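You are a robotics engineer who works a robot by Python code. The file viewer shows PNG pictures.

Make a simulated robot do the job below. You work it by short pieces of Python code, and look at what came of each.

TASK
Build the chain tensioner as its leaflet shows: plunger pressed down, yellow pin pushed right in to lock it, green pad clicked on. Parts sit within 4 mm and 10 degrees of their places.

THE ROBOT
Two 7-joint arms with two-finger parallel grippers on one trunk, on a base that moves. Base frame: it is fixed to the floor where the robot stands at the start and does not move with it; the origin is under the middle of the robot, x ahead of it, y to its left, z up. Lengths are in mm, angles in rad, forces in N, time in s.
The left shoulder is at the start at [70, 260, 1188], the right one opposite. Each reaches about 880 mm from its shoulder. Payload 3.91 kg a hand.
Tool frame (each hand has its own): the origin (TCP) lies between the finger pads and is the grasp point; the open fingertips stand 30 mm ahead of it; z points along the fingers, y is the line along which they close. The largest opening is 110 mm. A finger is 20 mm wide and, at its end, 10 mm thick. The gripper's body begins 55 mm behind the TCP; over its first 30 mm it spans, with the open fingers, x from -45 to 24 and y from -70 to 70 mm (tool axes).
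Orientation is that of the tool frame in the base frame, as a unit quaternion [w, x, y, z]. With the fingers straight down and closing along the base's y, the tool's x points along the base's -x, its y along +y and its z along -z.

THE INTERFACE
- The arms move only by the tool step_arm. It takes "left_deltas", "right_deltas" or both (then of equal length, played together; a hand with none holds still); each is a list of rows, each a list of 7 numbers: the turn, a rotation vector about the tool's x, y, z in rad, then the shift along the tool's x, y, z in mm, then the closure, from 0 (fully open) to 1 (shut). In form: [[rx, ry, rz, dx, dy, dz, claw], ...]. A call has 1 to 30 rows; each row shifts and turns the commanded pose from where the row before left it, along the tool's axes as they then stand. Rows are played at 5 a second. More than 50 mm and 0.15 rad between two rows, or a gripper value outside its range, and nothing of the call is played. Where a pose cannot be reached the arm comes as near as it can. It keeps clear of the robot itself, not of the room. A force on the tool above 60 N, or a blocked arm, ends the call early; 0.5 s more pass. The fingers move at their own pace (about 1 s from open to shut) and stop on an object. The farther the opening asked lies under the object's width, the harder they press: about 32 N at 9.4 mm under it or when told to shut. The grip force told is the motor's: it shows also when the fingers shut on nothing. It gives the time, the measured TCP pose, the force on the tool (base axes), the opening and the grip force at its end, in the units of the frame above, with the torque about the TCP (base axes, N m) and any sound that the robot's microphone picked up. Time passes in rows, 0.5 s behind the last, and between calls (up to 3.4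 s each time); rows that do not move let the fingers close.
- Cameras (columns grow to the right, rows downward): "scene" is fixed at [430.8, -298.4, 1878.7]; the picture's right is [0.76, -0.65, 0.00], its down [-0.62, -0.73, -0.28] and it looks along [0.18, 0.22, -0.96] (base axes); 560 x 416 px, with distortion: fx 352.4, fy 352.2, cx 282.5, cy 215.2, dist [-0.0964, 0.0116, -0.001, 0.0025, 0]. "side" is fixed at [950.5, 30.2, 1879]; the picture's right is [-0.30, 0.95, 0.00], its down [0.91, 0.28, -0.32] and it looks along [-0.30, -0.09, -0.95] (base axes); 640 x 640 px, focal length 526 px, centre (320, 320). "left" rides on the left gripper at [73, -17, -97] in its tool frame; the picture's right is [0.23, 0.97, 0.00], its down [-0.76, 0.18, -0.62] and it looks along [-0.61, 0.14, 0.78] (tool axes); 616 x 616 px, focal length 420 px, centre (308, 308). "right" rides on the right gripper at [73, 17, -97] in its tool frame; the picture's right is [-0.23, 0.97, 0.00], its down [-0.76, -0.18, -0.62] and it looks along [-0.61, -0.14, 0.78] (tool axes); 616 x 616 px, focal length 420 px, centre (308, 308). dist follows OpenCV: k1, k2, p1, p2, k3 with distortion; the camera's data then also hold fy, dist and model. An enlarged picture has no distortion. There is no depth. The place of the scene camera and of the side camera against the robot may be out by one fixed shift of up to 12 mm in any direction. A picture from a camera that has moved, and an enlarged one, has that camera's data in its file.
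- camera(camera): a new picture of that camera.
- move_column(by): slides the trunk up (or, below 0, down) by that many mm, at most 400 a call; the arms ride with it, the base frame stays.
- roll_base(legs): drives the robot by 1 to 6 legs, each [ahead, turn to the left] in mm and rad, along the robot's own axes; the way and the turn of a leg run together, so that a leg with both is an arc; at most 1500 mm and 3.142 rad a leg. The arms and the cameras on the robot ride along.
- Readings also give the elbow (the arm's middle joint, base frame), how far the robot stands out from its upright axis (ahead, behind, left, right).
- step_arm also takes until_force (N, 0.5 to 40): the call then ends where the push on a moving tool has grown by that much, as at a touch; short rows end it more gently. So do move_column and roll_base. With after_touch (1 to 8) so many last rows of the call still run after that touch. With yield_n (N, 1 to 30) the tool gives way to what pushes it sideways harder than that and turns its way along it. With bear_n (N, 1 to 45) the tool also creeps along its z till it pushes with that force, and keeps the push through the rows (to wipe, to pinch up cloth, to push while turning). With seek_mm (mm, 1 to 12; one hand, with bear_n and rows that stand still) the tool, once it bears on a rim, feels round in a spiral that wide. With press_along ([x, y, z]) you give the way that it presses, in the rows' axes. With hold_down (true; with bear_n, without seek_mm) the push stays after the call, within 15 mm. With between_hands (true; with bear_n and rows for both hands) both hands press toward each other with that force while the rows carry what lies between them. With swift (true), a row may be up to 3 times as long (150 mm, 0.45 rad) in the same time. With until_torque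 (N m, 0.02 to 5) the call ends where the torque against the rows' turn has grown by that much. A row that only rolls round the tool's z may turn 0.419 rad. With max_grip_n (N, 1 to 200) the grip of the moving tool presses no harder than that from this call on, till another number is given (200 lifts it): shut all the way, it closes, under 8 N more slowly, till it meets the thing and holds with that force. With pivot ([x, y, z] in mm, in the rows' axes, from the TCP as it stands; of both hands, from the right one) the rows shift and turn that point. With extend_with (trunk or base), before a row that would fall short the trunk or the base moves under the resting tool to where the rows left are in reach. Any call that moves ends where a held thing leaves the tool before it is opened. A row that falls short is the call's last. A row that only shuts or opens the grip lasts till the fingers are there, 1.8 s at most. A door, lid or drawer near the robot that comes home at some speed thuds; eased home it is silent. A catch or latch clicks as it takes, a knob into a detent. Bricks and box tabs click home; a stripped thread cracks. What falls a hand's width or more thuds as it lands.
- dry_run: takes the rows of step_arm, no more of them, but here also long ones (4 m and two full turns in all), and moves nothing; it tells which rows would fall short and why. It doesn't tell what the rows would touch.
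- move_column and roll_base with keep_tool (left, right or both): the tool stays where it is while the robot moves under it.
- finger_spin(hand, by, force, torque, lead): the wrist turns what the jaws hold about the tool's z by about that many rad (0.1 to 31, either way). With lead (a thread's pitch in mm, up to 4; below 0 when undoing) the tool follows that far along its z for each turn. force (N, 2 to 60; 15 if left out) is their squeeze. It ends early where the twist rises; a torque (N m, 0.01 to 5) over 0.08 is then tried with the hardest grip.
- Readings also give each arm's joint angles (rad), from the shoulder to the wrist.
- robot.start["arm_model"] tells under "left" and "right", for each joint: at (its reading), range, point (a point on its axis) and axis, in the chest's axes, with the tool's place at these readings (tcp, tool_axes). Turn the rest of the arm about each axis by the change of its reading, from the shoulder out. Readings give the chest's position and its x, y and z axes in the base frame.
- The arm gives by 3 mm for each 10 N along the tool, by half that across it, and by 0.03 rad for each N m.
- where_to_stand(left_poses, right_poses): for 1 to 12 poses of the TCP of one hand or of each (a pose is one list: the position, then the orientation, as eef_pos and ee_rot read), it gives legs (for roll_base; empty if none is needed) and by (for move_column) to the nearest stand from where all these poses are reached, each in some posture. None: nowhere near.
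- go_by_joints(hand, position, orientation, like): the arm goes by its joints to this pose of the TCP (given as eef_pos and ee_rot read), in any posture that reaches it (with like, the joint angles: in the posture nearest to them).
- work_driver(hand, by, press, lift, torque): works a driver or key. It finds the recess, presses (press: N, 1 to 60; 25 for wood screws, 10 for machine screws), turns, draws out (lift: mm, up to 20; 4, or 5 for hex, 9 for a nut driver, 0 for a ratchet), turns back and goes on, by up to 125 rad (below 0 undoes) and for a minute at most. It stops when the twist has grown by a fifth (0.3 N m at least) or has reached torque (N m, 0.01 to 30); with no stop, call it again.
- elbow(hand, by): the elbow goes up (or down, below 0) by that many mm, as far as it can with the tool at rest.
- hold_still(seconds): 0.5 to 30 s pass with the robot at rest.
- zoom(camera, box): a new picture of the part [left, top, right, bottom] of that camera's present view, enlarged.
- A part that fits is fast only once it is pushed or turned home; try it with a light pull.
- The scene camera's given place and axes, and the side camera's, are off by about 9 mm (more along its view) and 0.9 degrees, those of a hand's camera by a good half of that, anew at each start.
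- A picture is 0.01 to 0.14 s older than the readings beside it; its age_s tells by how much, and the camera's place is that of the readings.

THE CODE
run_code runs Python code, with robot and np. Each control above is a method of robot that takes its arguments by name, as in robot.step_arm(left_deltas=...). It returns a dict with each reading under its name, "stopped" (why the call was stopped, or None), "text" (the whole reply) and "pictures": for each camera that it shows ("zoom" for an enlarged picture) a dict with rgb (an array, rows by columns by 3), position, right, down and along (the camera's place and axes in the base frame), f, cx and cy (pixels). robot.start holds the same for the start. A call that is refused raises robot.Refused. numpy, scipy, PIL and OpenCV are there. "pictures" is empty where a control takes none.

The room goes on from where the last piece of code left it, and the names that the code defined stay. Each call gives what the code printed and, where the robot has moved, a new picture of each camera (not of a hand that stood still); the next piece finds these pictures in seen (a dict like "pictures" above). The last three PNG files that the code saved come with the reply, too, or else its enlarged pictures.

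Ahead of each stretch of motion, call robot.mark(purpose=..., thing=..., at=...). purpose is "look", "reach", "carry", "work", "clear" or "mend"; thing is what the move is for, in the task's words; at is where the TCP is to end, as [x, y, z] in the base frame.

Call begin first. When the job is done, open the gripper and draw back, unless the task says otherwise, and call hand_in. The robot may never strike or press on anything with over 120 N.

Request:
begin()

```text
The code runs in /workdir/runs/start0.
clock: 0.0
left_eef_pos: [597.8, 158.3, 1207.4]
left_ee_rot: [-0.002, 0.0, 1.0, 0.0]
left_ft_force: [-0.6, -0.7, 0.3]
left_torque: [0.0, 0.01, 0.01]
left_finger_gap: 110.3
left_finger_force: 0.1
left_joint angles: [2.318, 0.03, -2.29, 1.045, -1.459, 0.965, 2.353]
left_elbow: [360.7, 245.7, 1431.5]
right_eef_pos: [489.9, -325.2, 1120.9]
right_ee_rot: [-0.001, 0.0, 1.0, 0.0]
right_ft_force: [-1.1, -0.3, -0.9]
right_torque: [-0.02, -0.01, -0.02]
right_finger_gap: 110.0
right_finger_force: 0.0
right_joint angles: [2.311, 0.705, -2.046, 1.855, -1.459, 0.532, 2.618]
right_elbow: [306.5, -483.7, 1384.2]
trunk travel left (down, up): [-698.0, 242.0]
robot x, y, heading: [-1.8, 1.9, 0.003]
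stands out: [652.0, 284.0, 332.0, 563.0]
chest position: [-0.3, 0.1, 1188.1]
chest axes: [[1.0, 0.0, -0.0002], [0.0, 1.0, 0.0001], [0.0002, -0.0001, 1.0]]
at 0 s; pictures: scene, right, left, side
```

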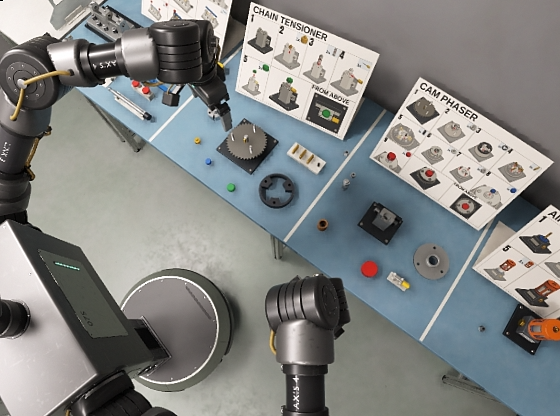

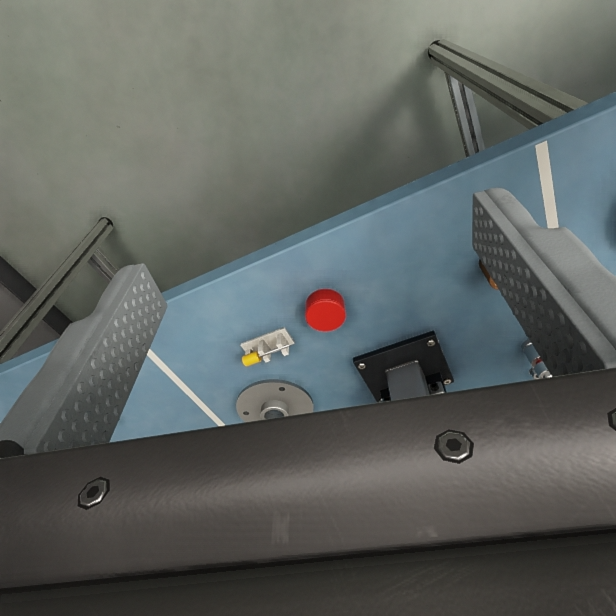

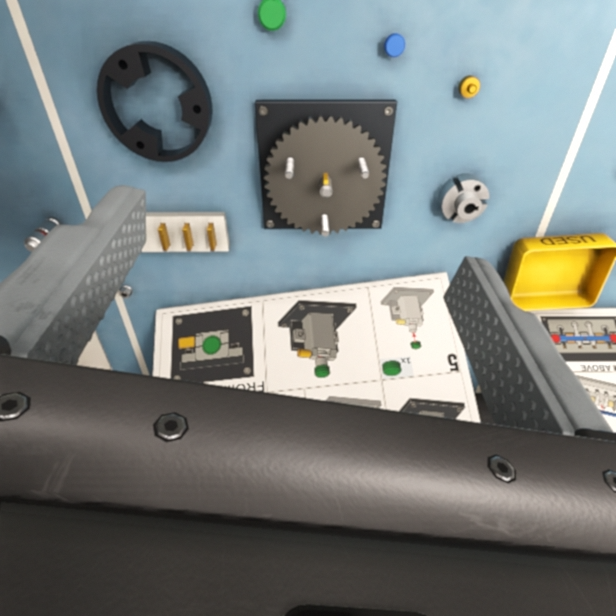

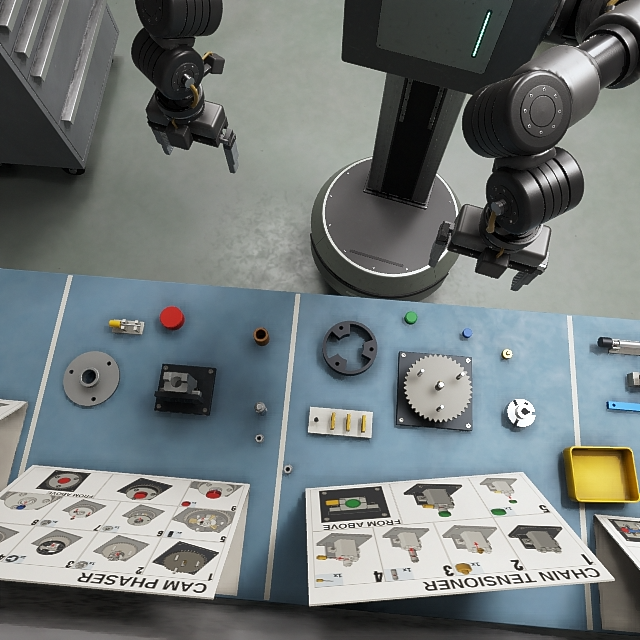

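```python
from PIL import Image
import cv2
def save(p,name): Image.fromarray(np.asarray(p['rgb']).astype(np.uint8)).save(name)
z1=robot.zoom(camera='scene',box=[230,0,390,145])
print(z1['text'])
p=z1['pictures']['zoom']; print({k:(v if k!='rgb' else v.shape) for k,v in p.items()})
save(p,'a.png')
z2=robot.zoom(camera='side',box=[295,460,620,615])
p=z2['pictures']['zoom']; Image.fromarray(p['rgb'][::-1,::-1]).save('b.png')
z3=robot.zoom(camera='side',box=[50,280,310,490])
p=z3['pictures']['zoom']; save(p,'c.png')
print(robot.start.keys())
print(robot.start['arm_model'])
```

```text
2.68 times; it has an f, cx and cy of its own
{'position': array([ 430.8, -298.4, 1878.7]), 'right': array([ 0.7622, -0.6473,  0.    ]), 'down': array([-0.6207, -0.7309, -0.2837]), 'along': array([ 0.1836,  0.2163, -0.9589]), 'f': 944.3, 'cx': 203.7, 'cy': 602.4, 'age_s': 0.023, 'rgb': (414, 560, 3)}
dict_keys(['stopped', 'text', 'clock', 'left_eef_pos', 'left_ee_rot', 'left_ft_force', 'left_torque', 'left_finger_gap', 'left_finger_force', 'left_joint angles', 'left_elbow', 'right_eef_pos', 'right_ee_rot', 'right_ft_force', 'right_torque', 'right_finger_gap', 'right_finger_force', 'right_joint angles', 'right_elbow', 'trunk travel left (down, up)', 'robot x, y, heading', 'stands out', 'chest position', 'chest axes', 'pictures', 'arm_model'])
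{'left': {'at': [2.31727, 0.03019, -2.28987, 1.04475, -1.45997, 0.96569, 2.35201], 'range': [[-1.15192, 2.96706], [-0.40143, 2.56563], [-2.56563, 2.56563], [0.03491, 2.51327], [-1.46608, 1.46608], [-2.00713, 2.00713], [-3.00197, 3.00197]], 'point': [[69.8, 187.9, 0.1], [69.8, 260.3, 0.1], [153.1, 263.7, 77.1], [361.7, 248.4, 242.5], [552.8, 113.5, 253.2], [597.7, 158.8, 209.0], [597.6, 158.8, 154.0]], 'axis': [[0.0, -1.0, 0.0001], [-0.6793, 0.0001, 0.7339], [-0.7336, -0.0303, -0.6789], [0.4965, 0.6583, -0.5658], [-0.4014, -0.4038, -0.8221], [-0.71, 0.7042, 0.0008], [0.0009, -0.0001, 1.0]], 'slides': [False, False, False, False, False, False, False], 'tcp': [597.5, 158.8, 19.0], 'tool_axes': [[-1.0, 0.0, 0.0009], [0.0, 1.0, 0.0001], [-0.0009, 0.0001, -1.0]]}, 'right': {'at': [2.31064, 0.70511, -2.04587, 1.85581, -1.45997, 0.53145, 2.61764], 'range': [[-1.15192, 2.96706], [-0.40143, 2.56563], [-2.56563, 2.56563], [0.03491, 2.51327], [-1.46608, 1.46608], [-2.00713, 2.00713], [-3.00197, 3.00197]], 'point': [[69.8, -187.6, 0.1], [69.8, -260.0, 0.1], [133.6, -333.6, 58.4], [305.4, -484.2, 196.0], [455.3, -304.5, 189.5], [489.3, -324.2, 122.7], [489.3, -324.3, 67.7]], 'axis': [[0.0, -1.0, 0.0001], [0.6743, -0.0001, -0.7385], [0.5624, -0.6481, 0.5135], [-0.3806, 0.3485, 0.8566], [0.7461, -0.4315, 0.5071], [0.5008, 0.8655, -0.0005], [0.0, -0.0005, -1.0]], 'slides': [False, False, False, False, False, False, False], 'tcp': [489.3, -324.3, -67.3], 'tool_axes': [[-1.0, 0.0005, 0.0], [0.0005, 1.0, -0.0005], [0.0, -0.0005, -1.0]]}}
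at 0 s; pictures: a.png, b.png, c.png
```

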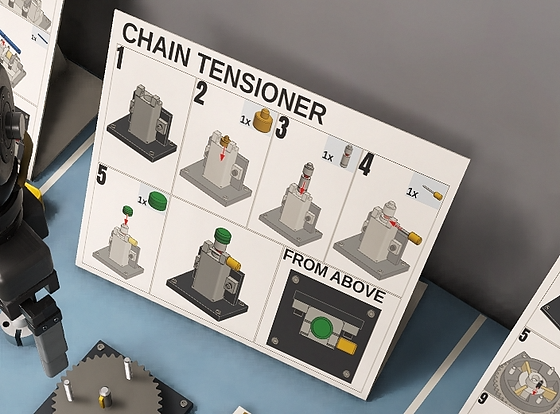

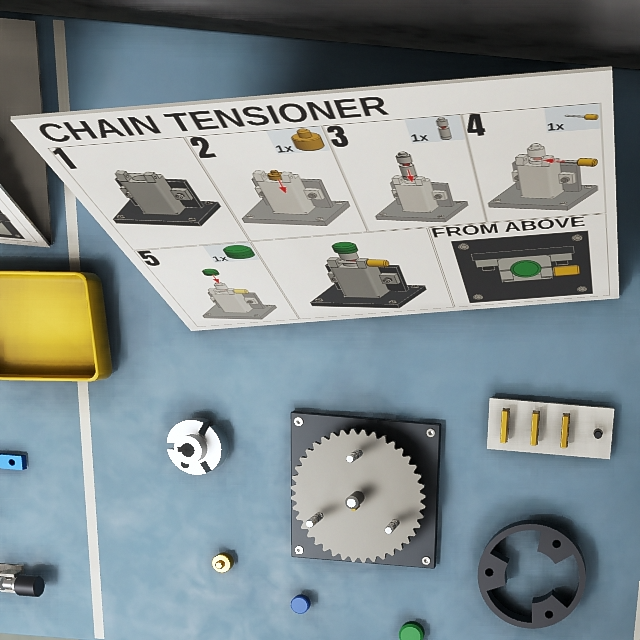

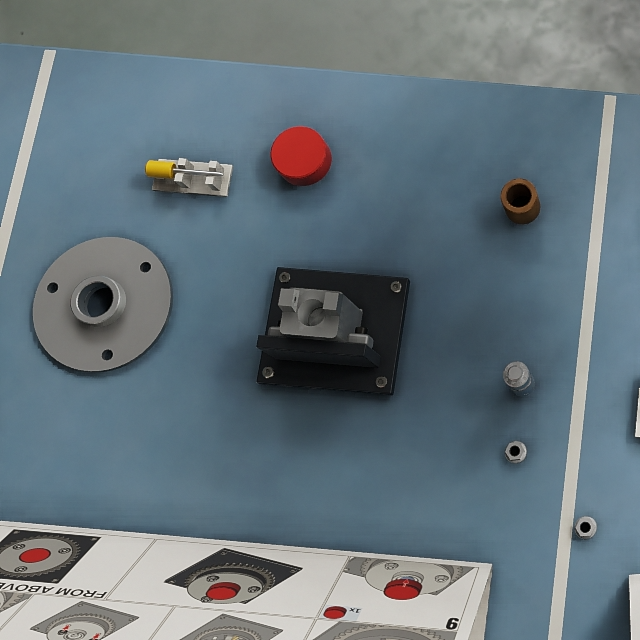

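```python
def zm(cam,box,name,flip=False,scale=1):
    z=robot.zoom(camera=cam,box=box); p=z['pictures']['zoom']
    im=p['rgb'][::-1,::-1] if flip else p['rgb']
    im=Image.fromarray(np.ascontiguousarray(im).astype(np.uint8))
    if scale!=1: im=im.resize((int(im.width*scale),int(im.height*scale)),Image.LANCZOS)
    im.save(name); print(name,z['text'],p['rgb'].shape); return p
zm('scene',[270,20,335,85],'a.png',scale=2)
zm('scene',[315,40,380,105],'b.png',scale=2)
zm('scene',[235,50,310,115],'c.png',scale=2);
```

```text
a.png 5.96 times; it has an f, cx and cy of its own (414, 560, 3)
b.png 5.98 times; it has an f, cx and cy of its own (414, 560, 3)
c.png 6.08 times; it has an f, cx and cy of its own (414, 560, 3)
at 0 s; pictures: a.png, b.png, c.png
```

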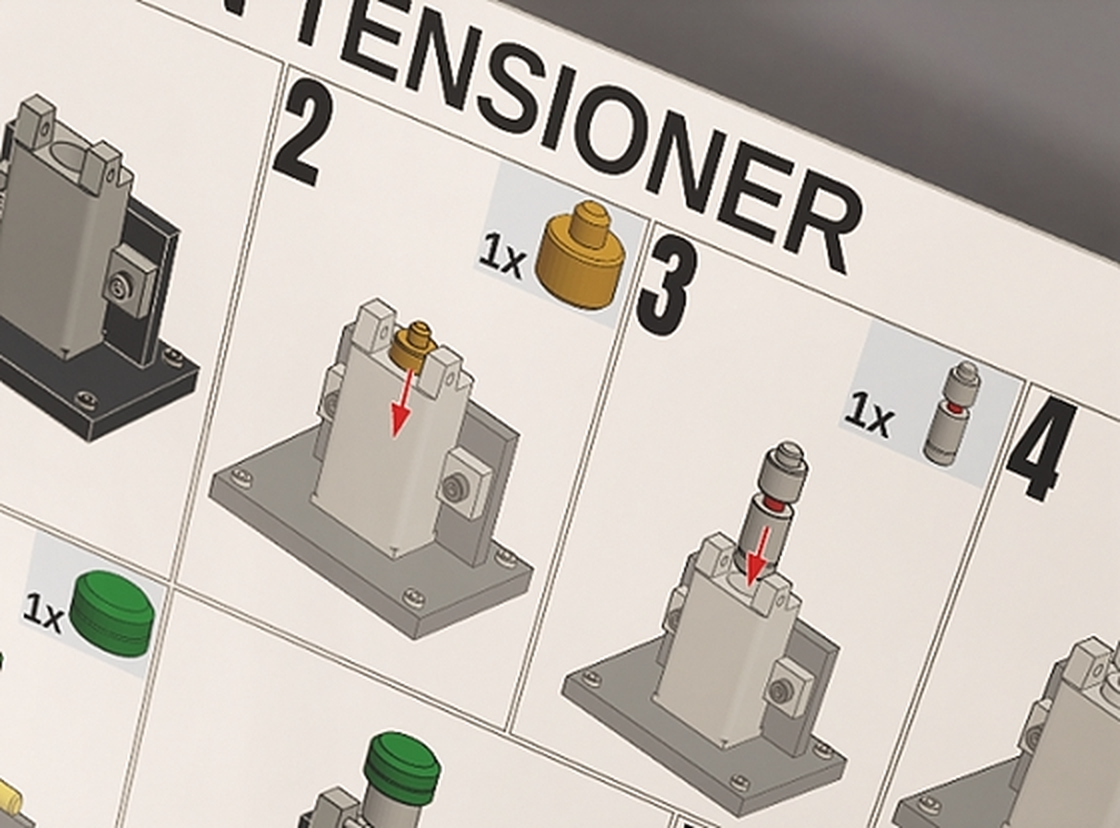

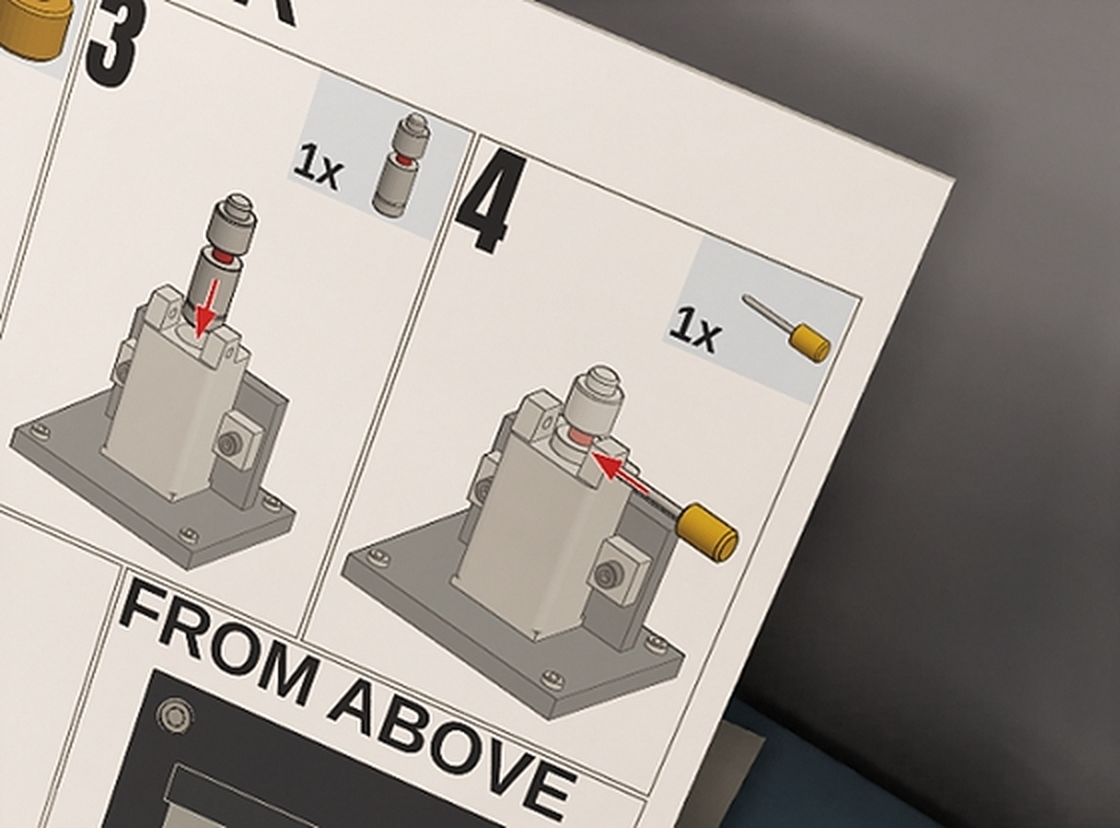

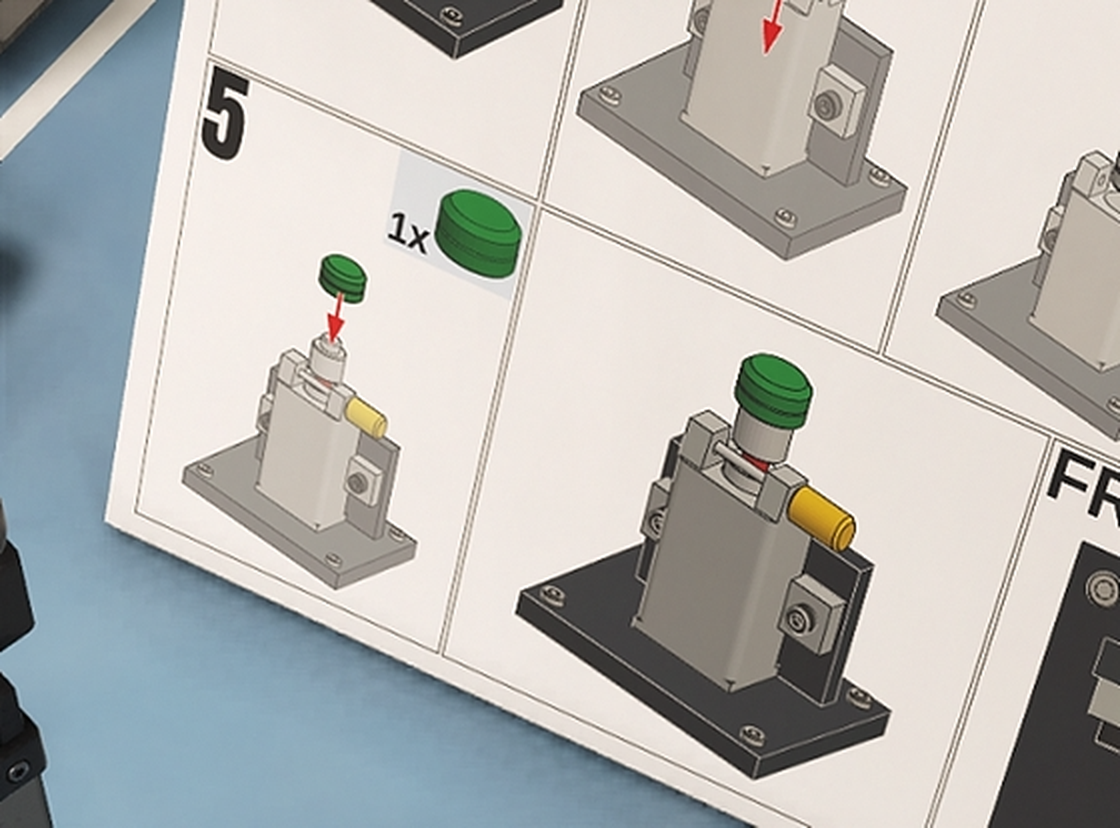

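```python
zm('side',[420,500,530,610],'a.png',flip=True,scale=1.5)
zm('side',[305,500,425,620],'b.png',flip=True,scale=1.5)
zm('left',[150,270,470,420],'c.png',flip=True,scale=2);
```

```text
a.png 5.82 times; it has an f, cx and cy of its own (640, 640, 3)
b.png 5.33 times; it has an f, cx and cy of its own (640, 640, 3)
c.png 1.93 times; it has an f, cx and cy of its own (616, 616, 3)
at 0 s; pictures: a.png, b.png, c.png
```

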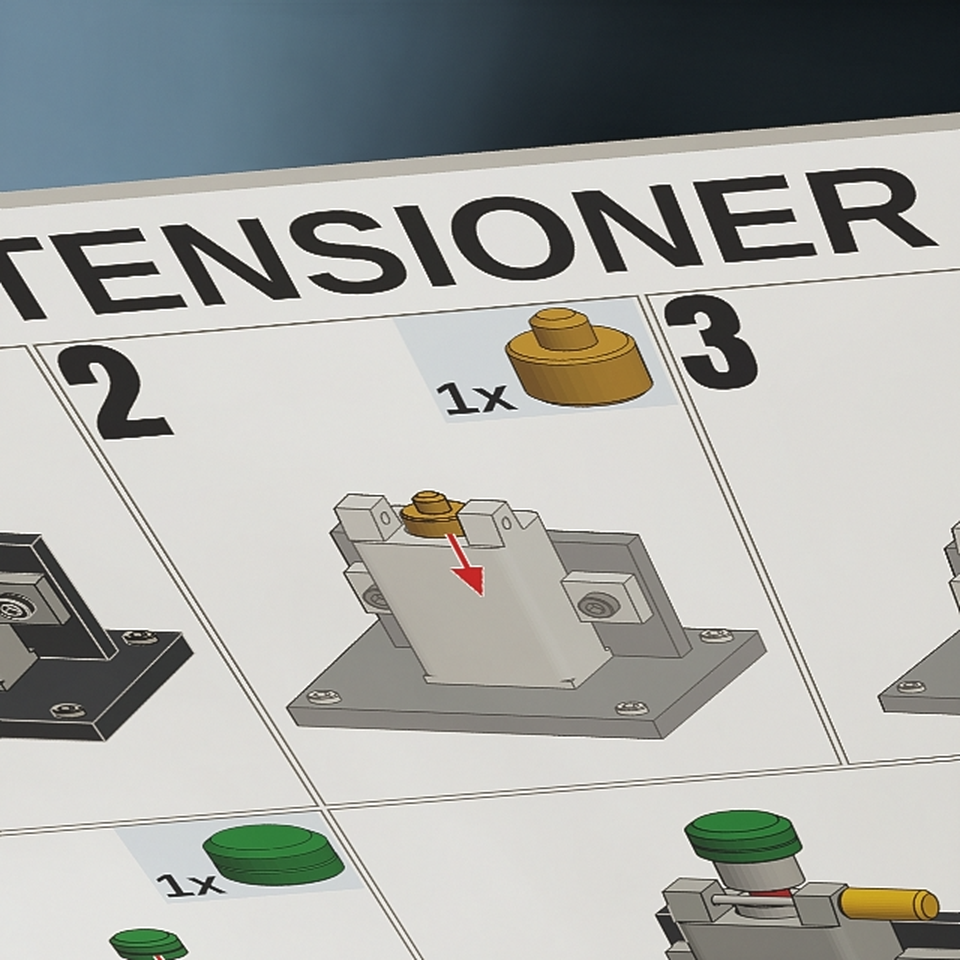

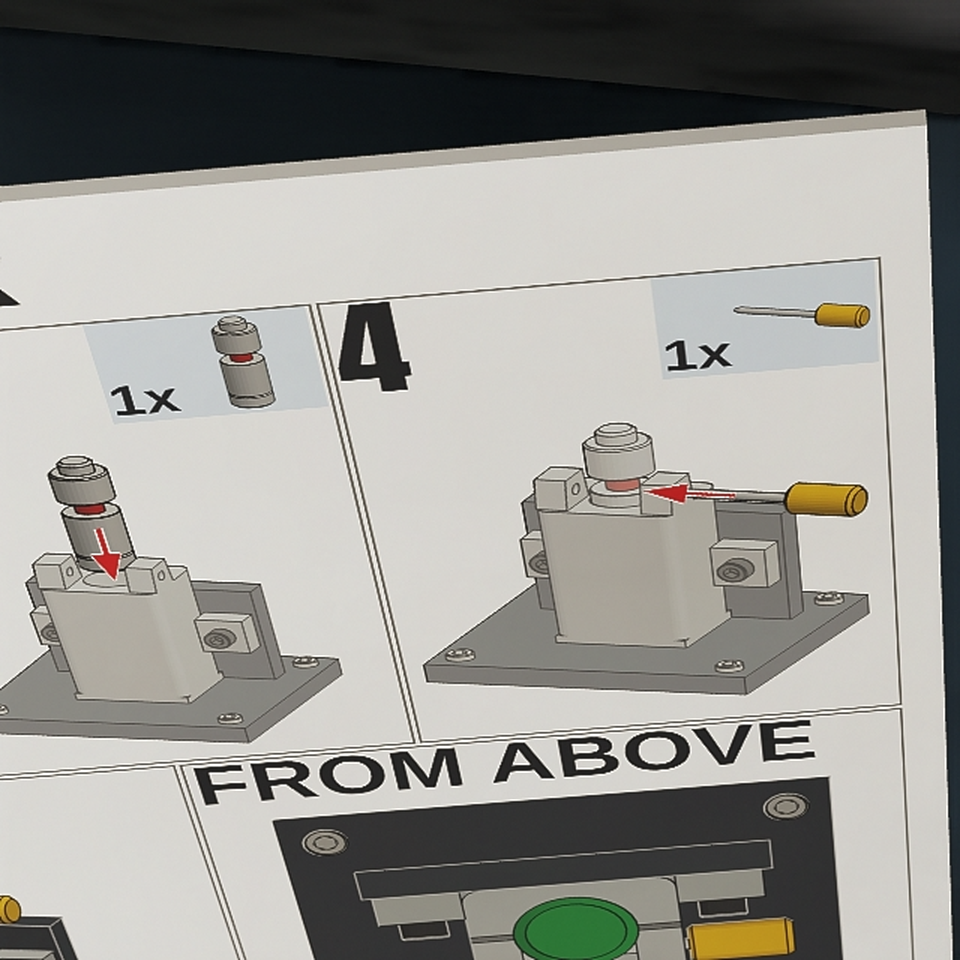

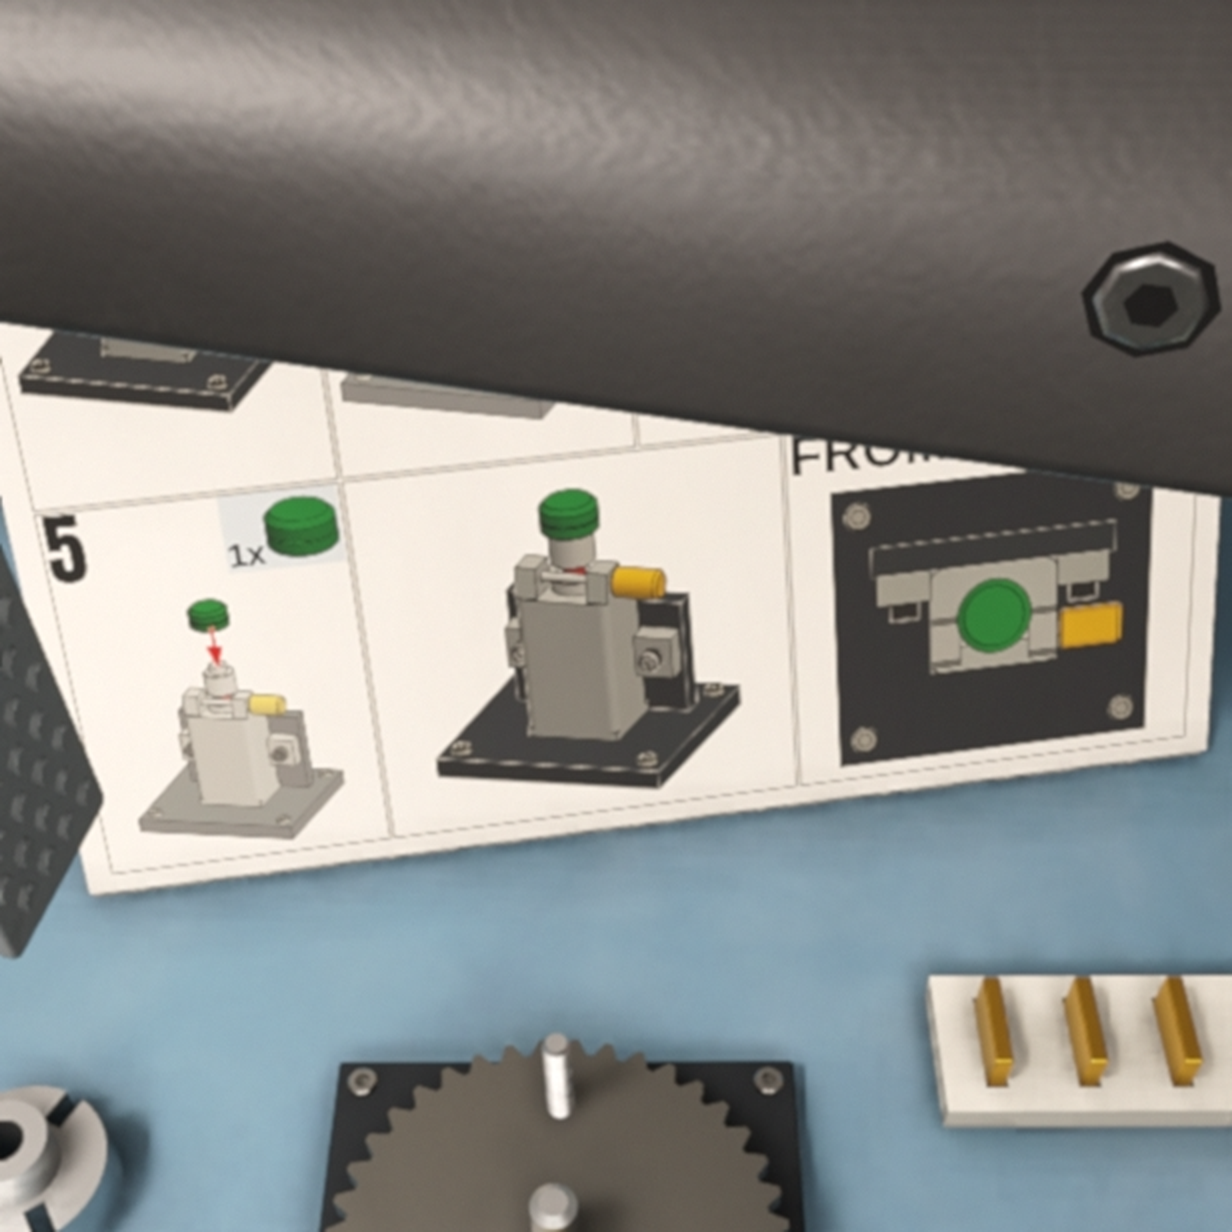

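```python
Z={}
Z['sc_body']=zm('scene',[345,190,415,255],'a.png',scale=2)
Z['si_body']=zm('side',[130,335,236,441],'b.png',scale=1.6)
Z['r_body']=zm('right',[350,310,460,420],'c.png',scale=1.6)
```

```text
a.png 6.28 times; it has an f, cx and cy of its own (414, 560, 3)
b.png 6.04 times; it has an f, cx and cy of its own (640, 640, 3)
c.png 5.60 times; it has an f, cx and cy of its own (616, 616, 3)
at 0 s; pictures: a.png, b.png, c.png
```

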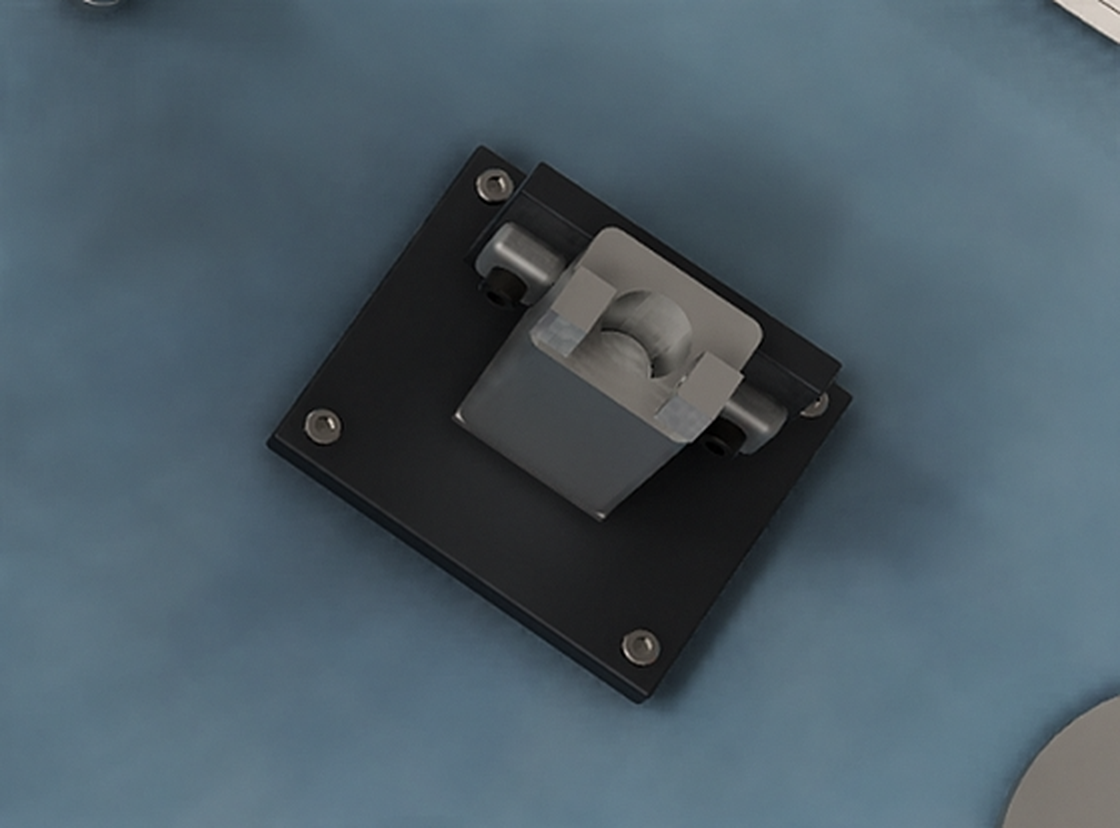

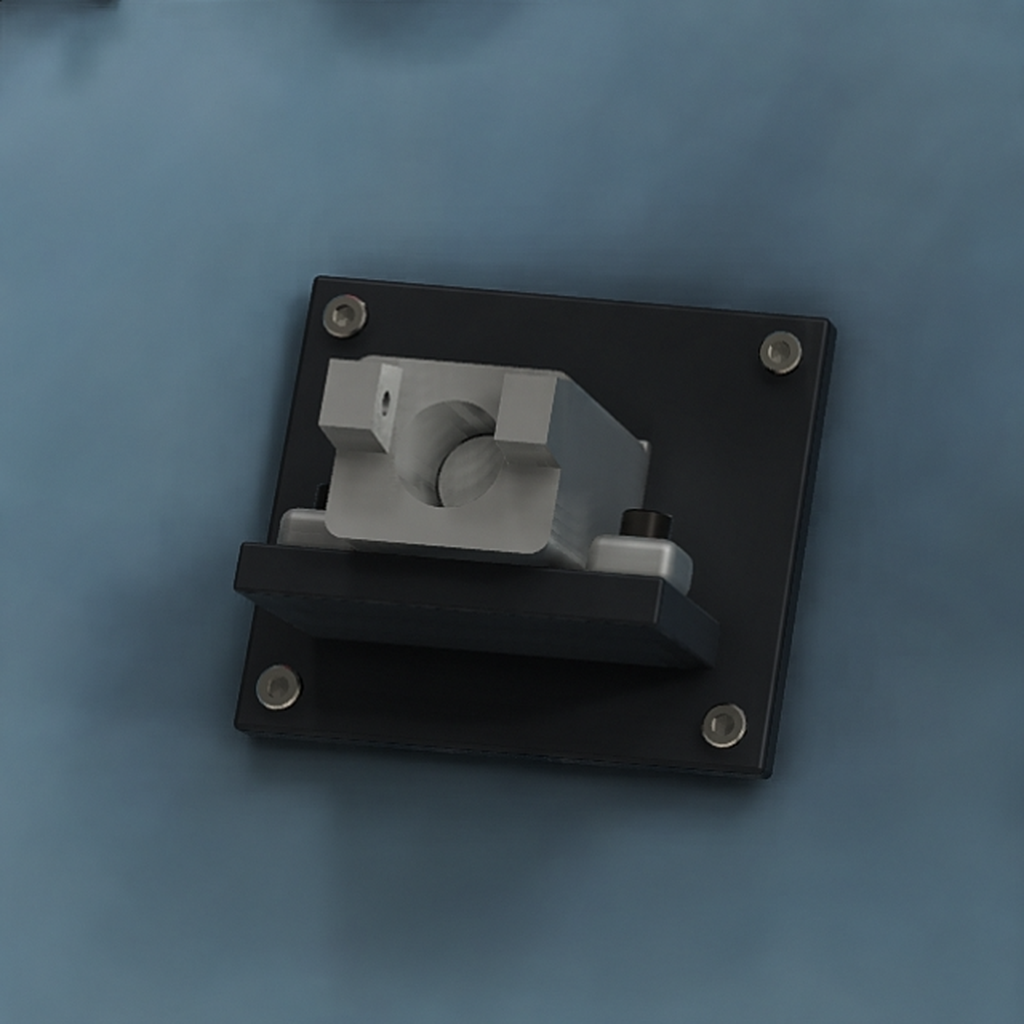

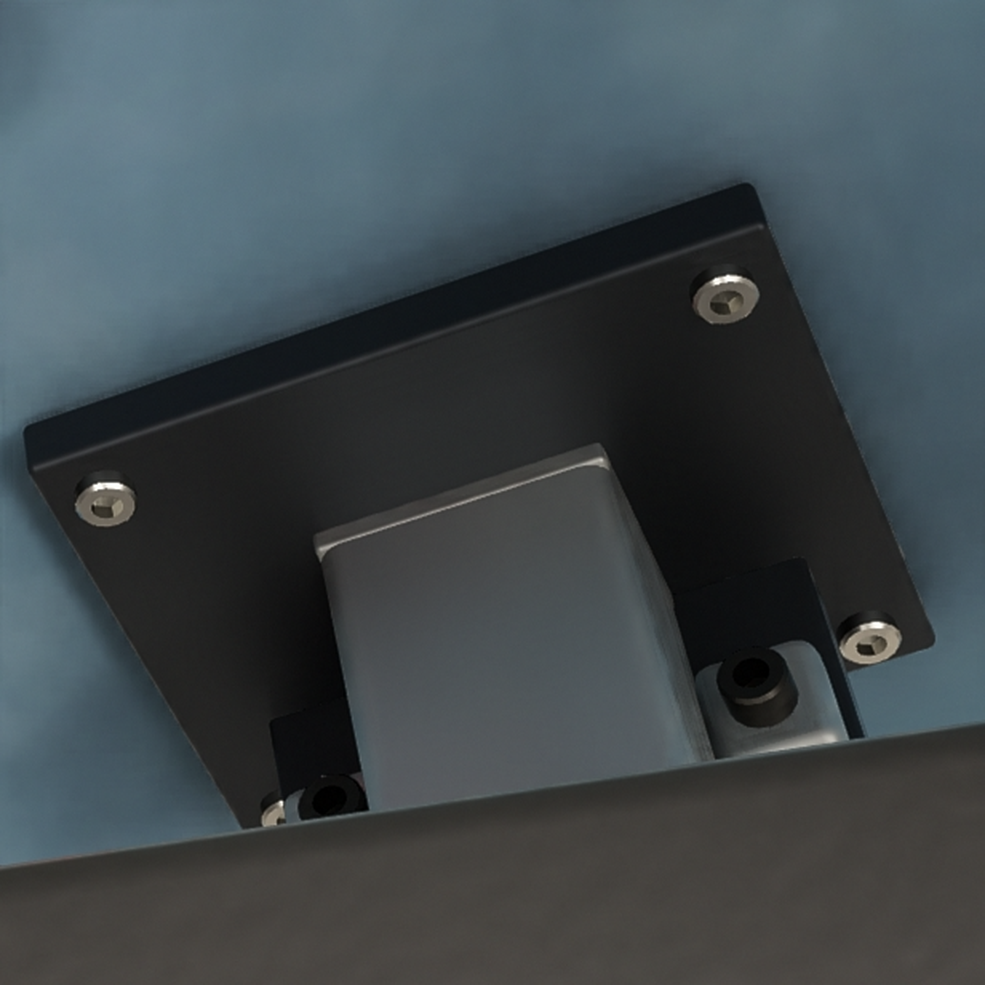

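```python
Z['sc_pl']=zm('scene',[305,165,375,235],'a.png',scale=2)
Z['sc_valve']=zm('scene',[180,130,250,198],'b.png',scale=2)
Z['si_valve']=zm('side',[400,280,520,400],'c.png',scale=1.6)
```

```text
a.png 5.86 times; it has an f, cx and cy of its own (414, 560, 3)
b.png 5.97 times; it has an f, cx and cy of its own (414, 560, 3)
c.png 5.33 times; it has an f, cx and cy of its own (640, 640, 3)
at 0 s; pictures: a.png, b.png, c.png
```

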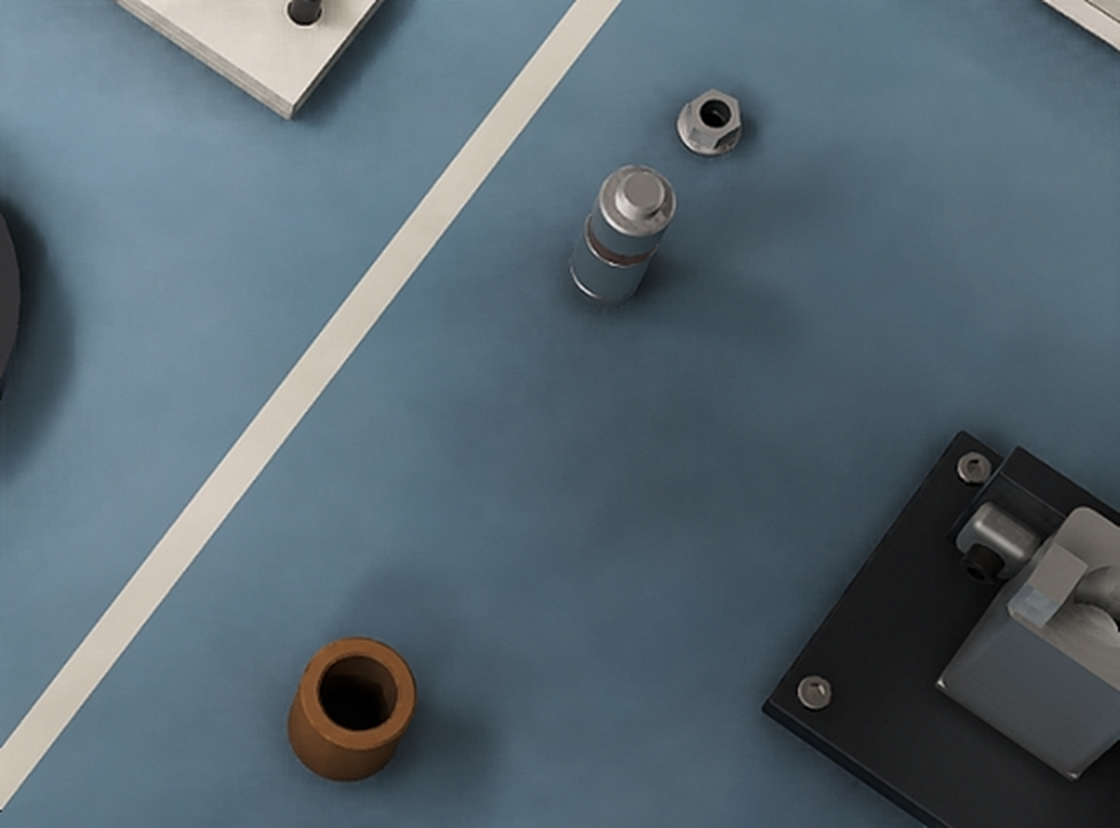

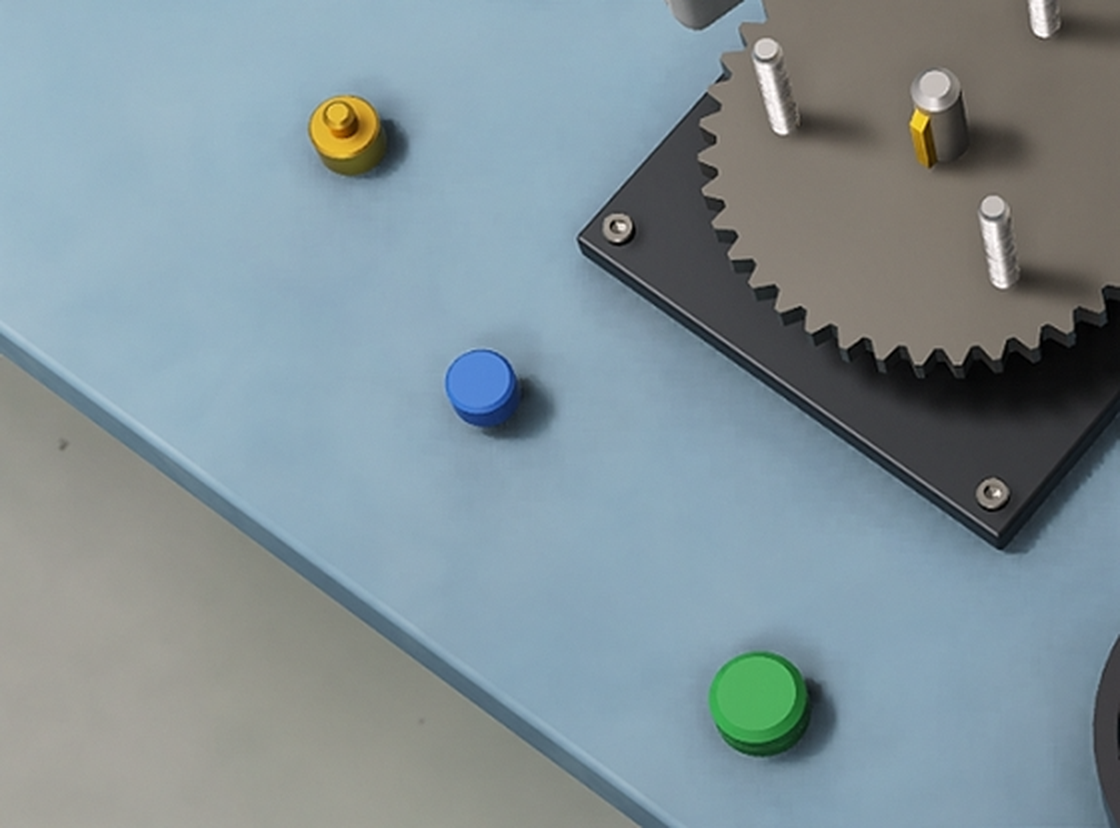

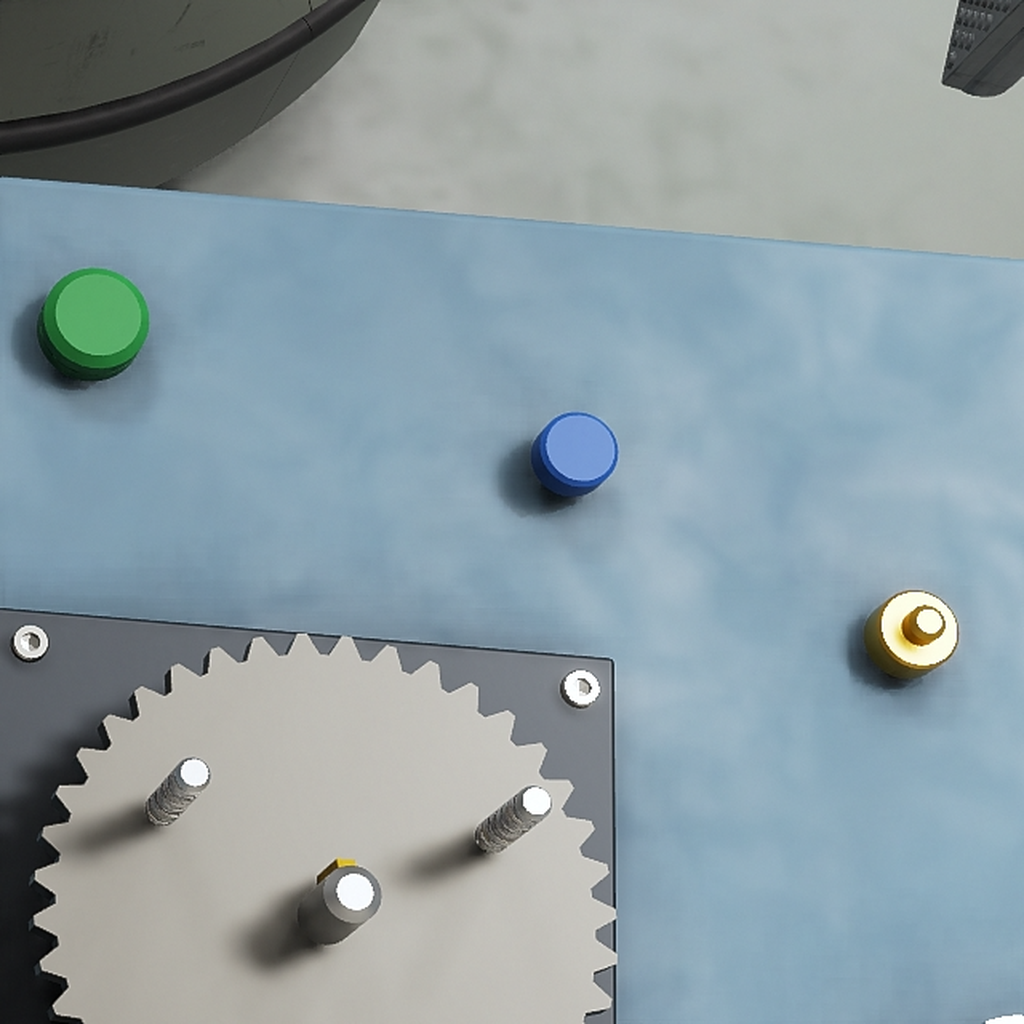

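```python
Z['sc_pin']=zm('scene',[355,245,425,313],'a.png',scale=2)
Z['r_pin']=zm('right',[220,295,323,398],'b.png',scale=1.6)
zm('scene',[365,70,555,235],'c.png',scale=2);
```

```text
a.png 5.89 times; it has an f, cx and cy of its own (414, 560, 3)
b.png 5.98 times; it has an f, cx and cy of its own (616, 616, 3)
c.png 2.33 times; it has an f, cx and cy of its own (414, 560, 3)
at 0 s; pictures: a.png, b.png, c.png
```

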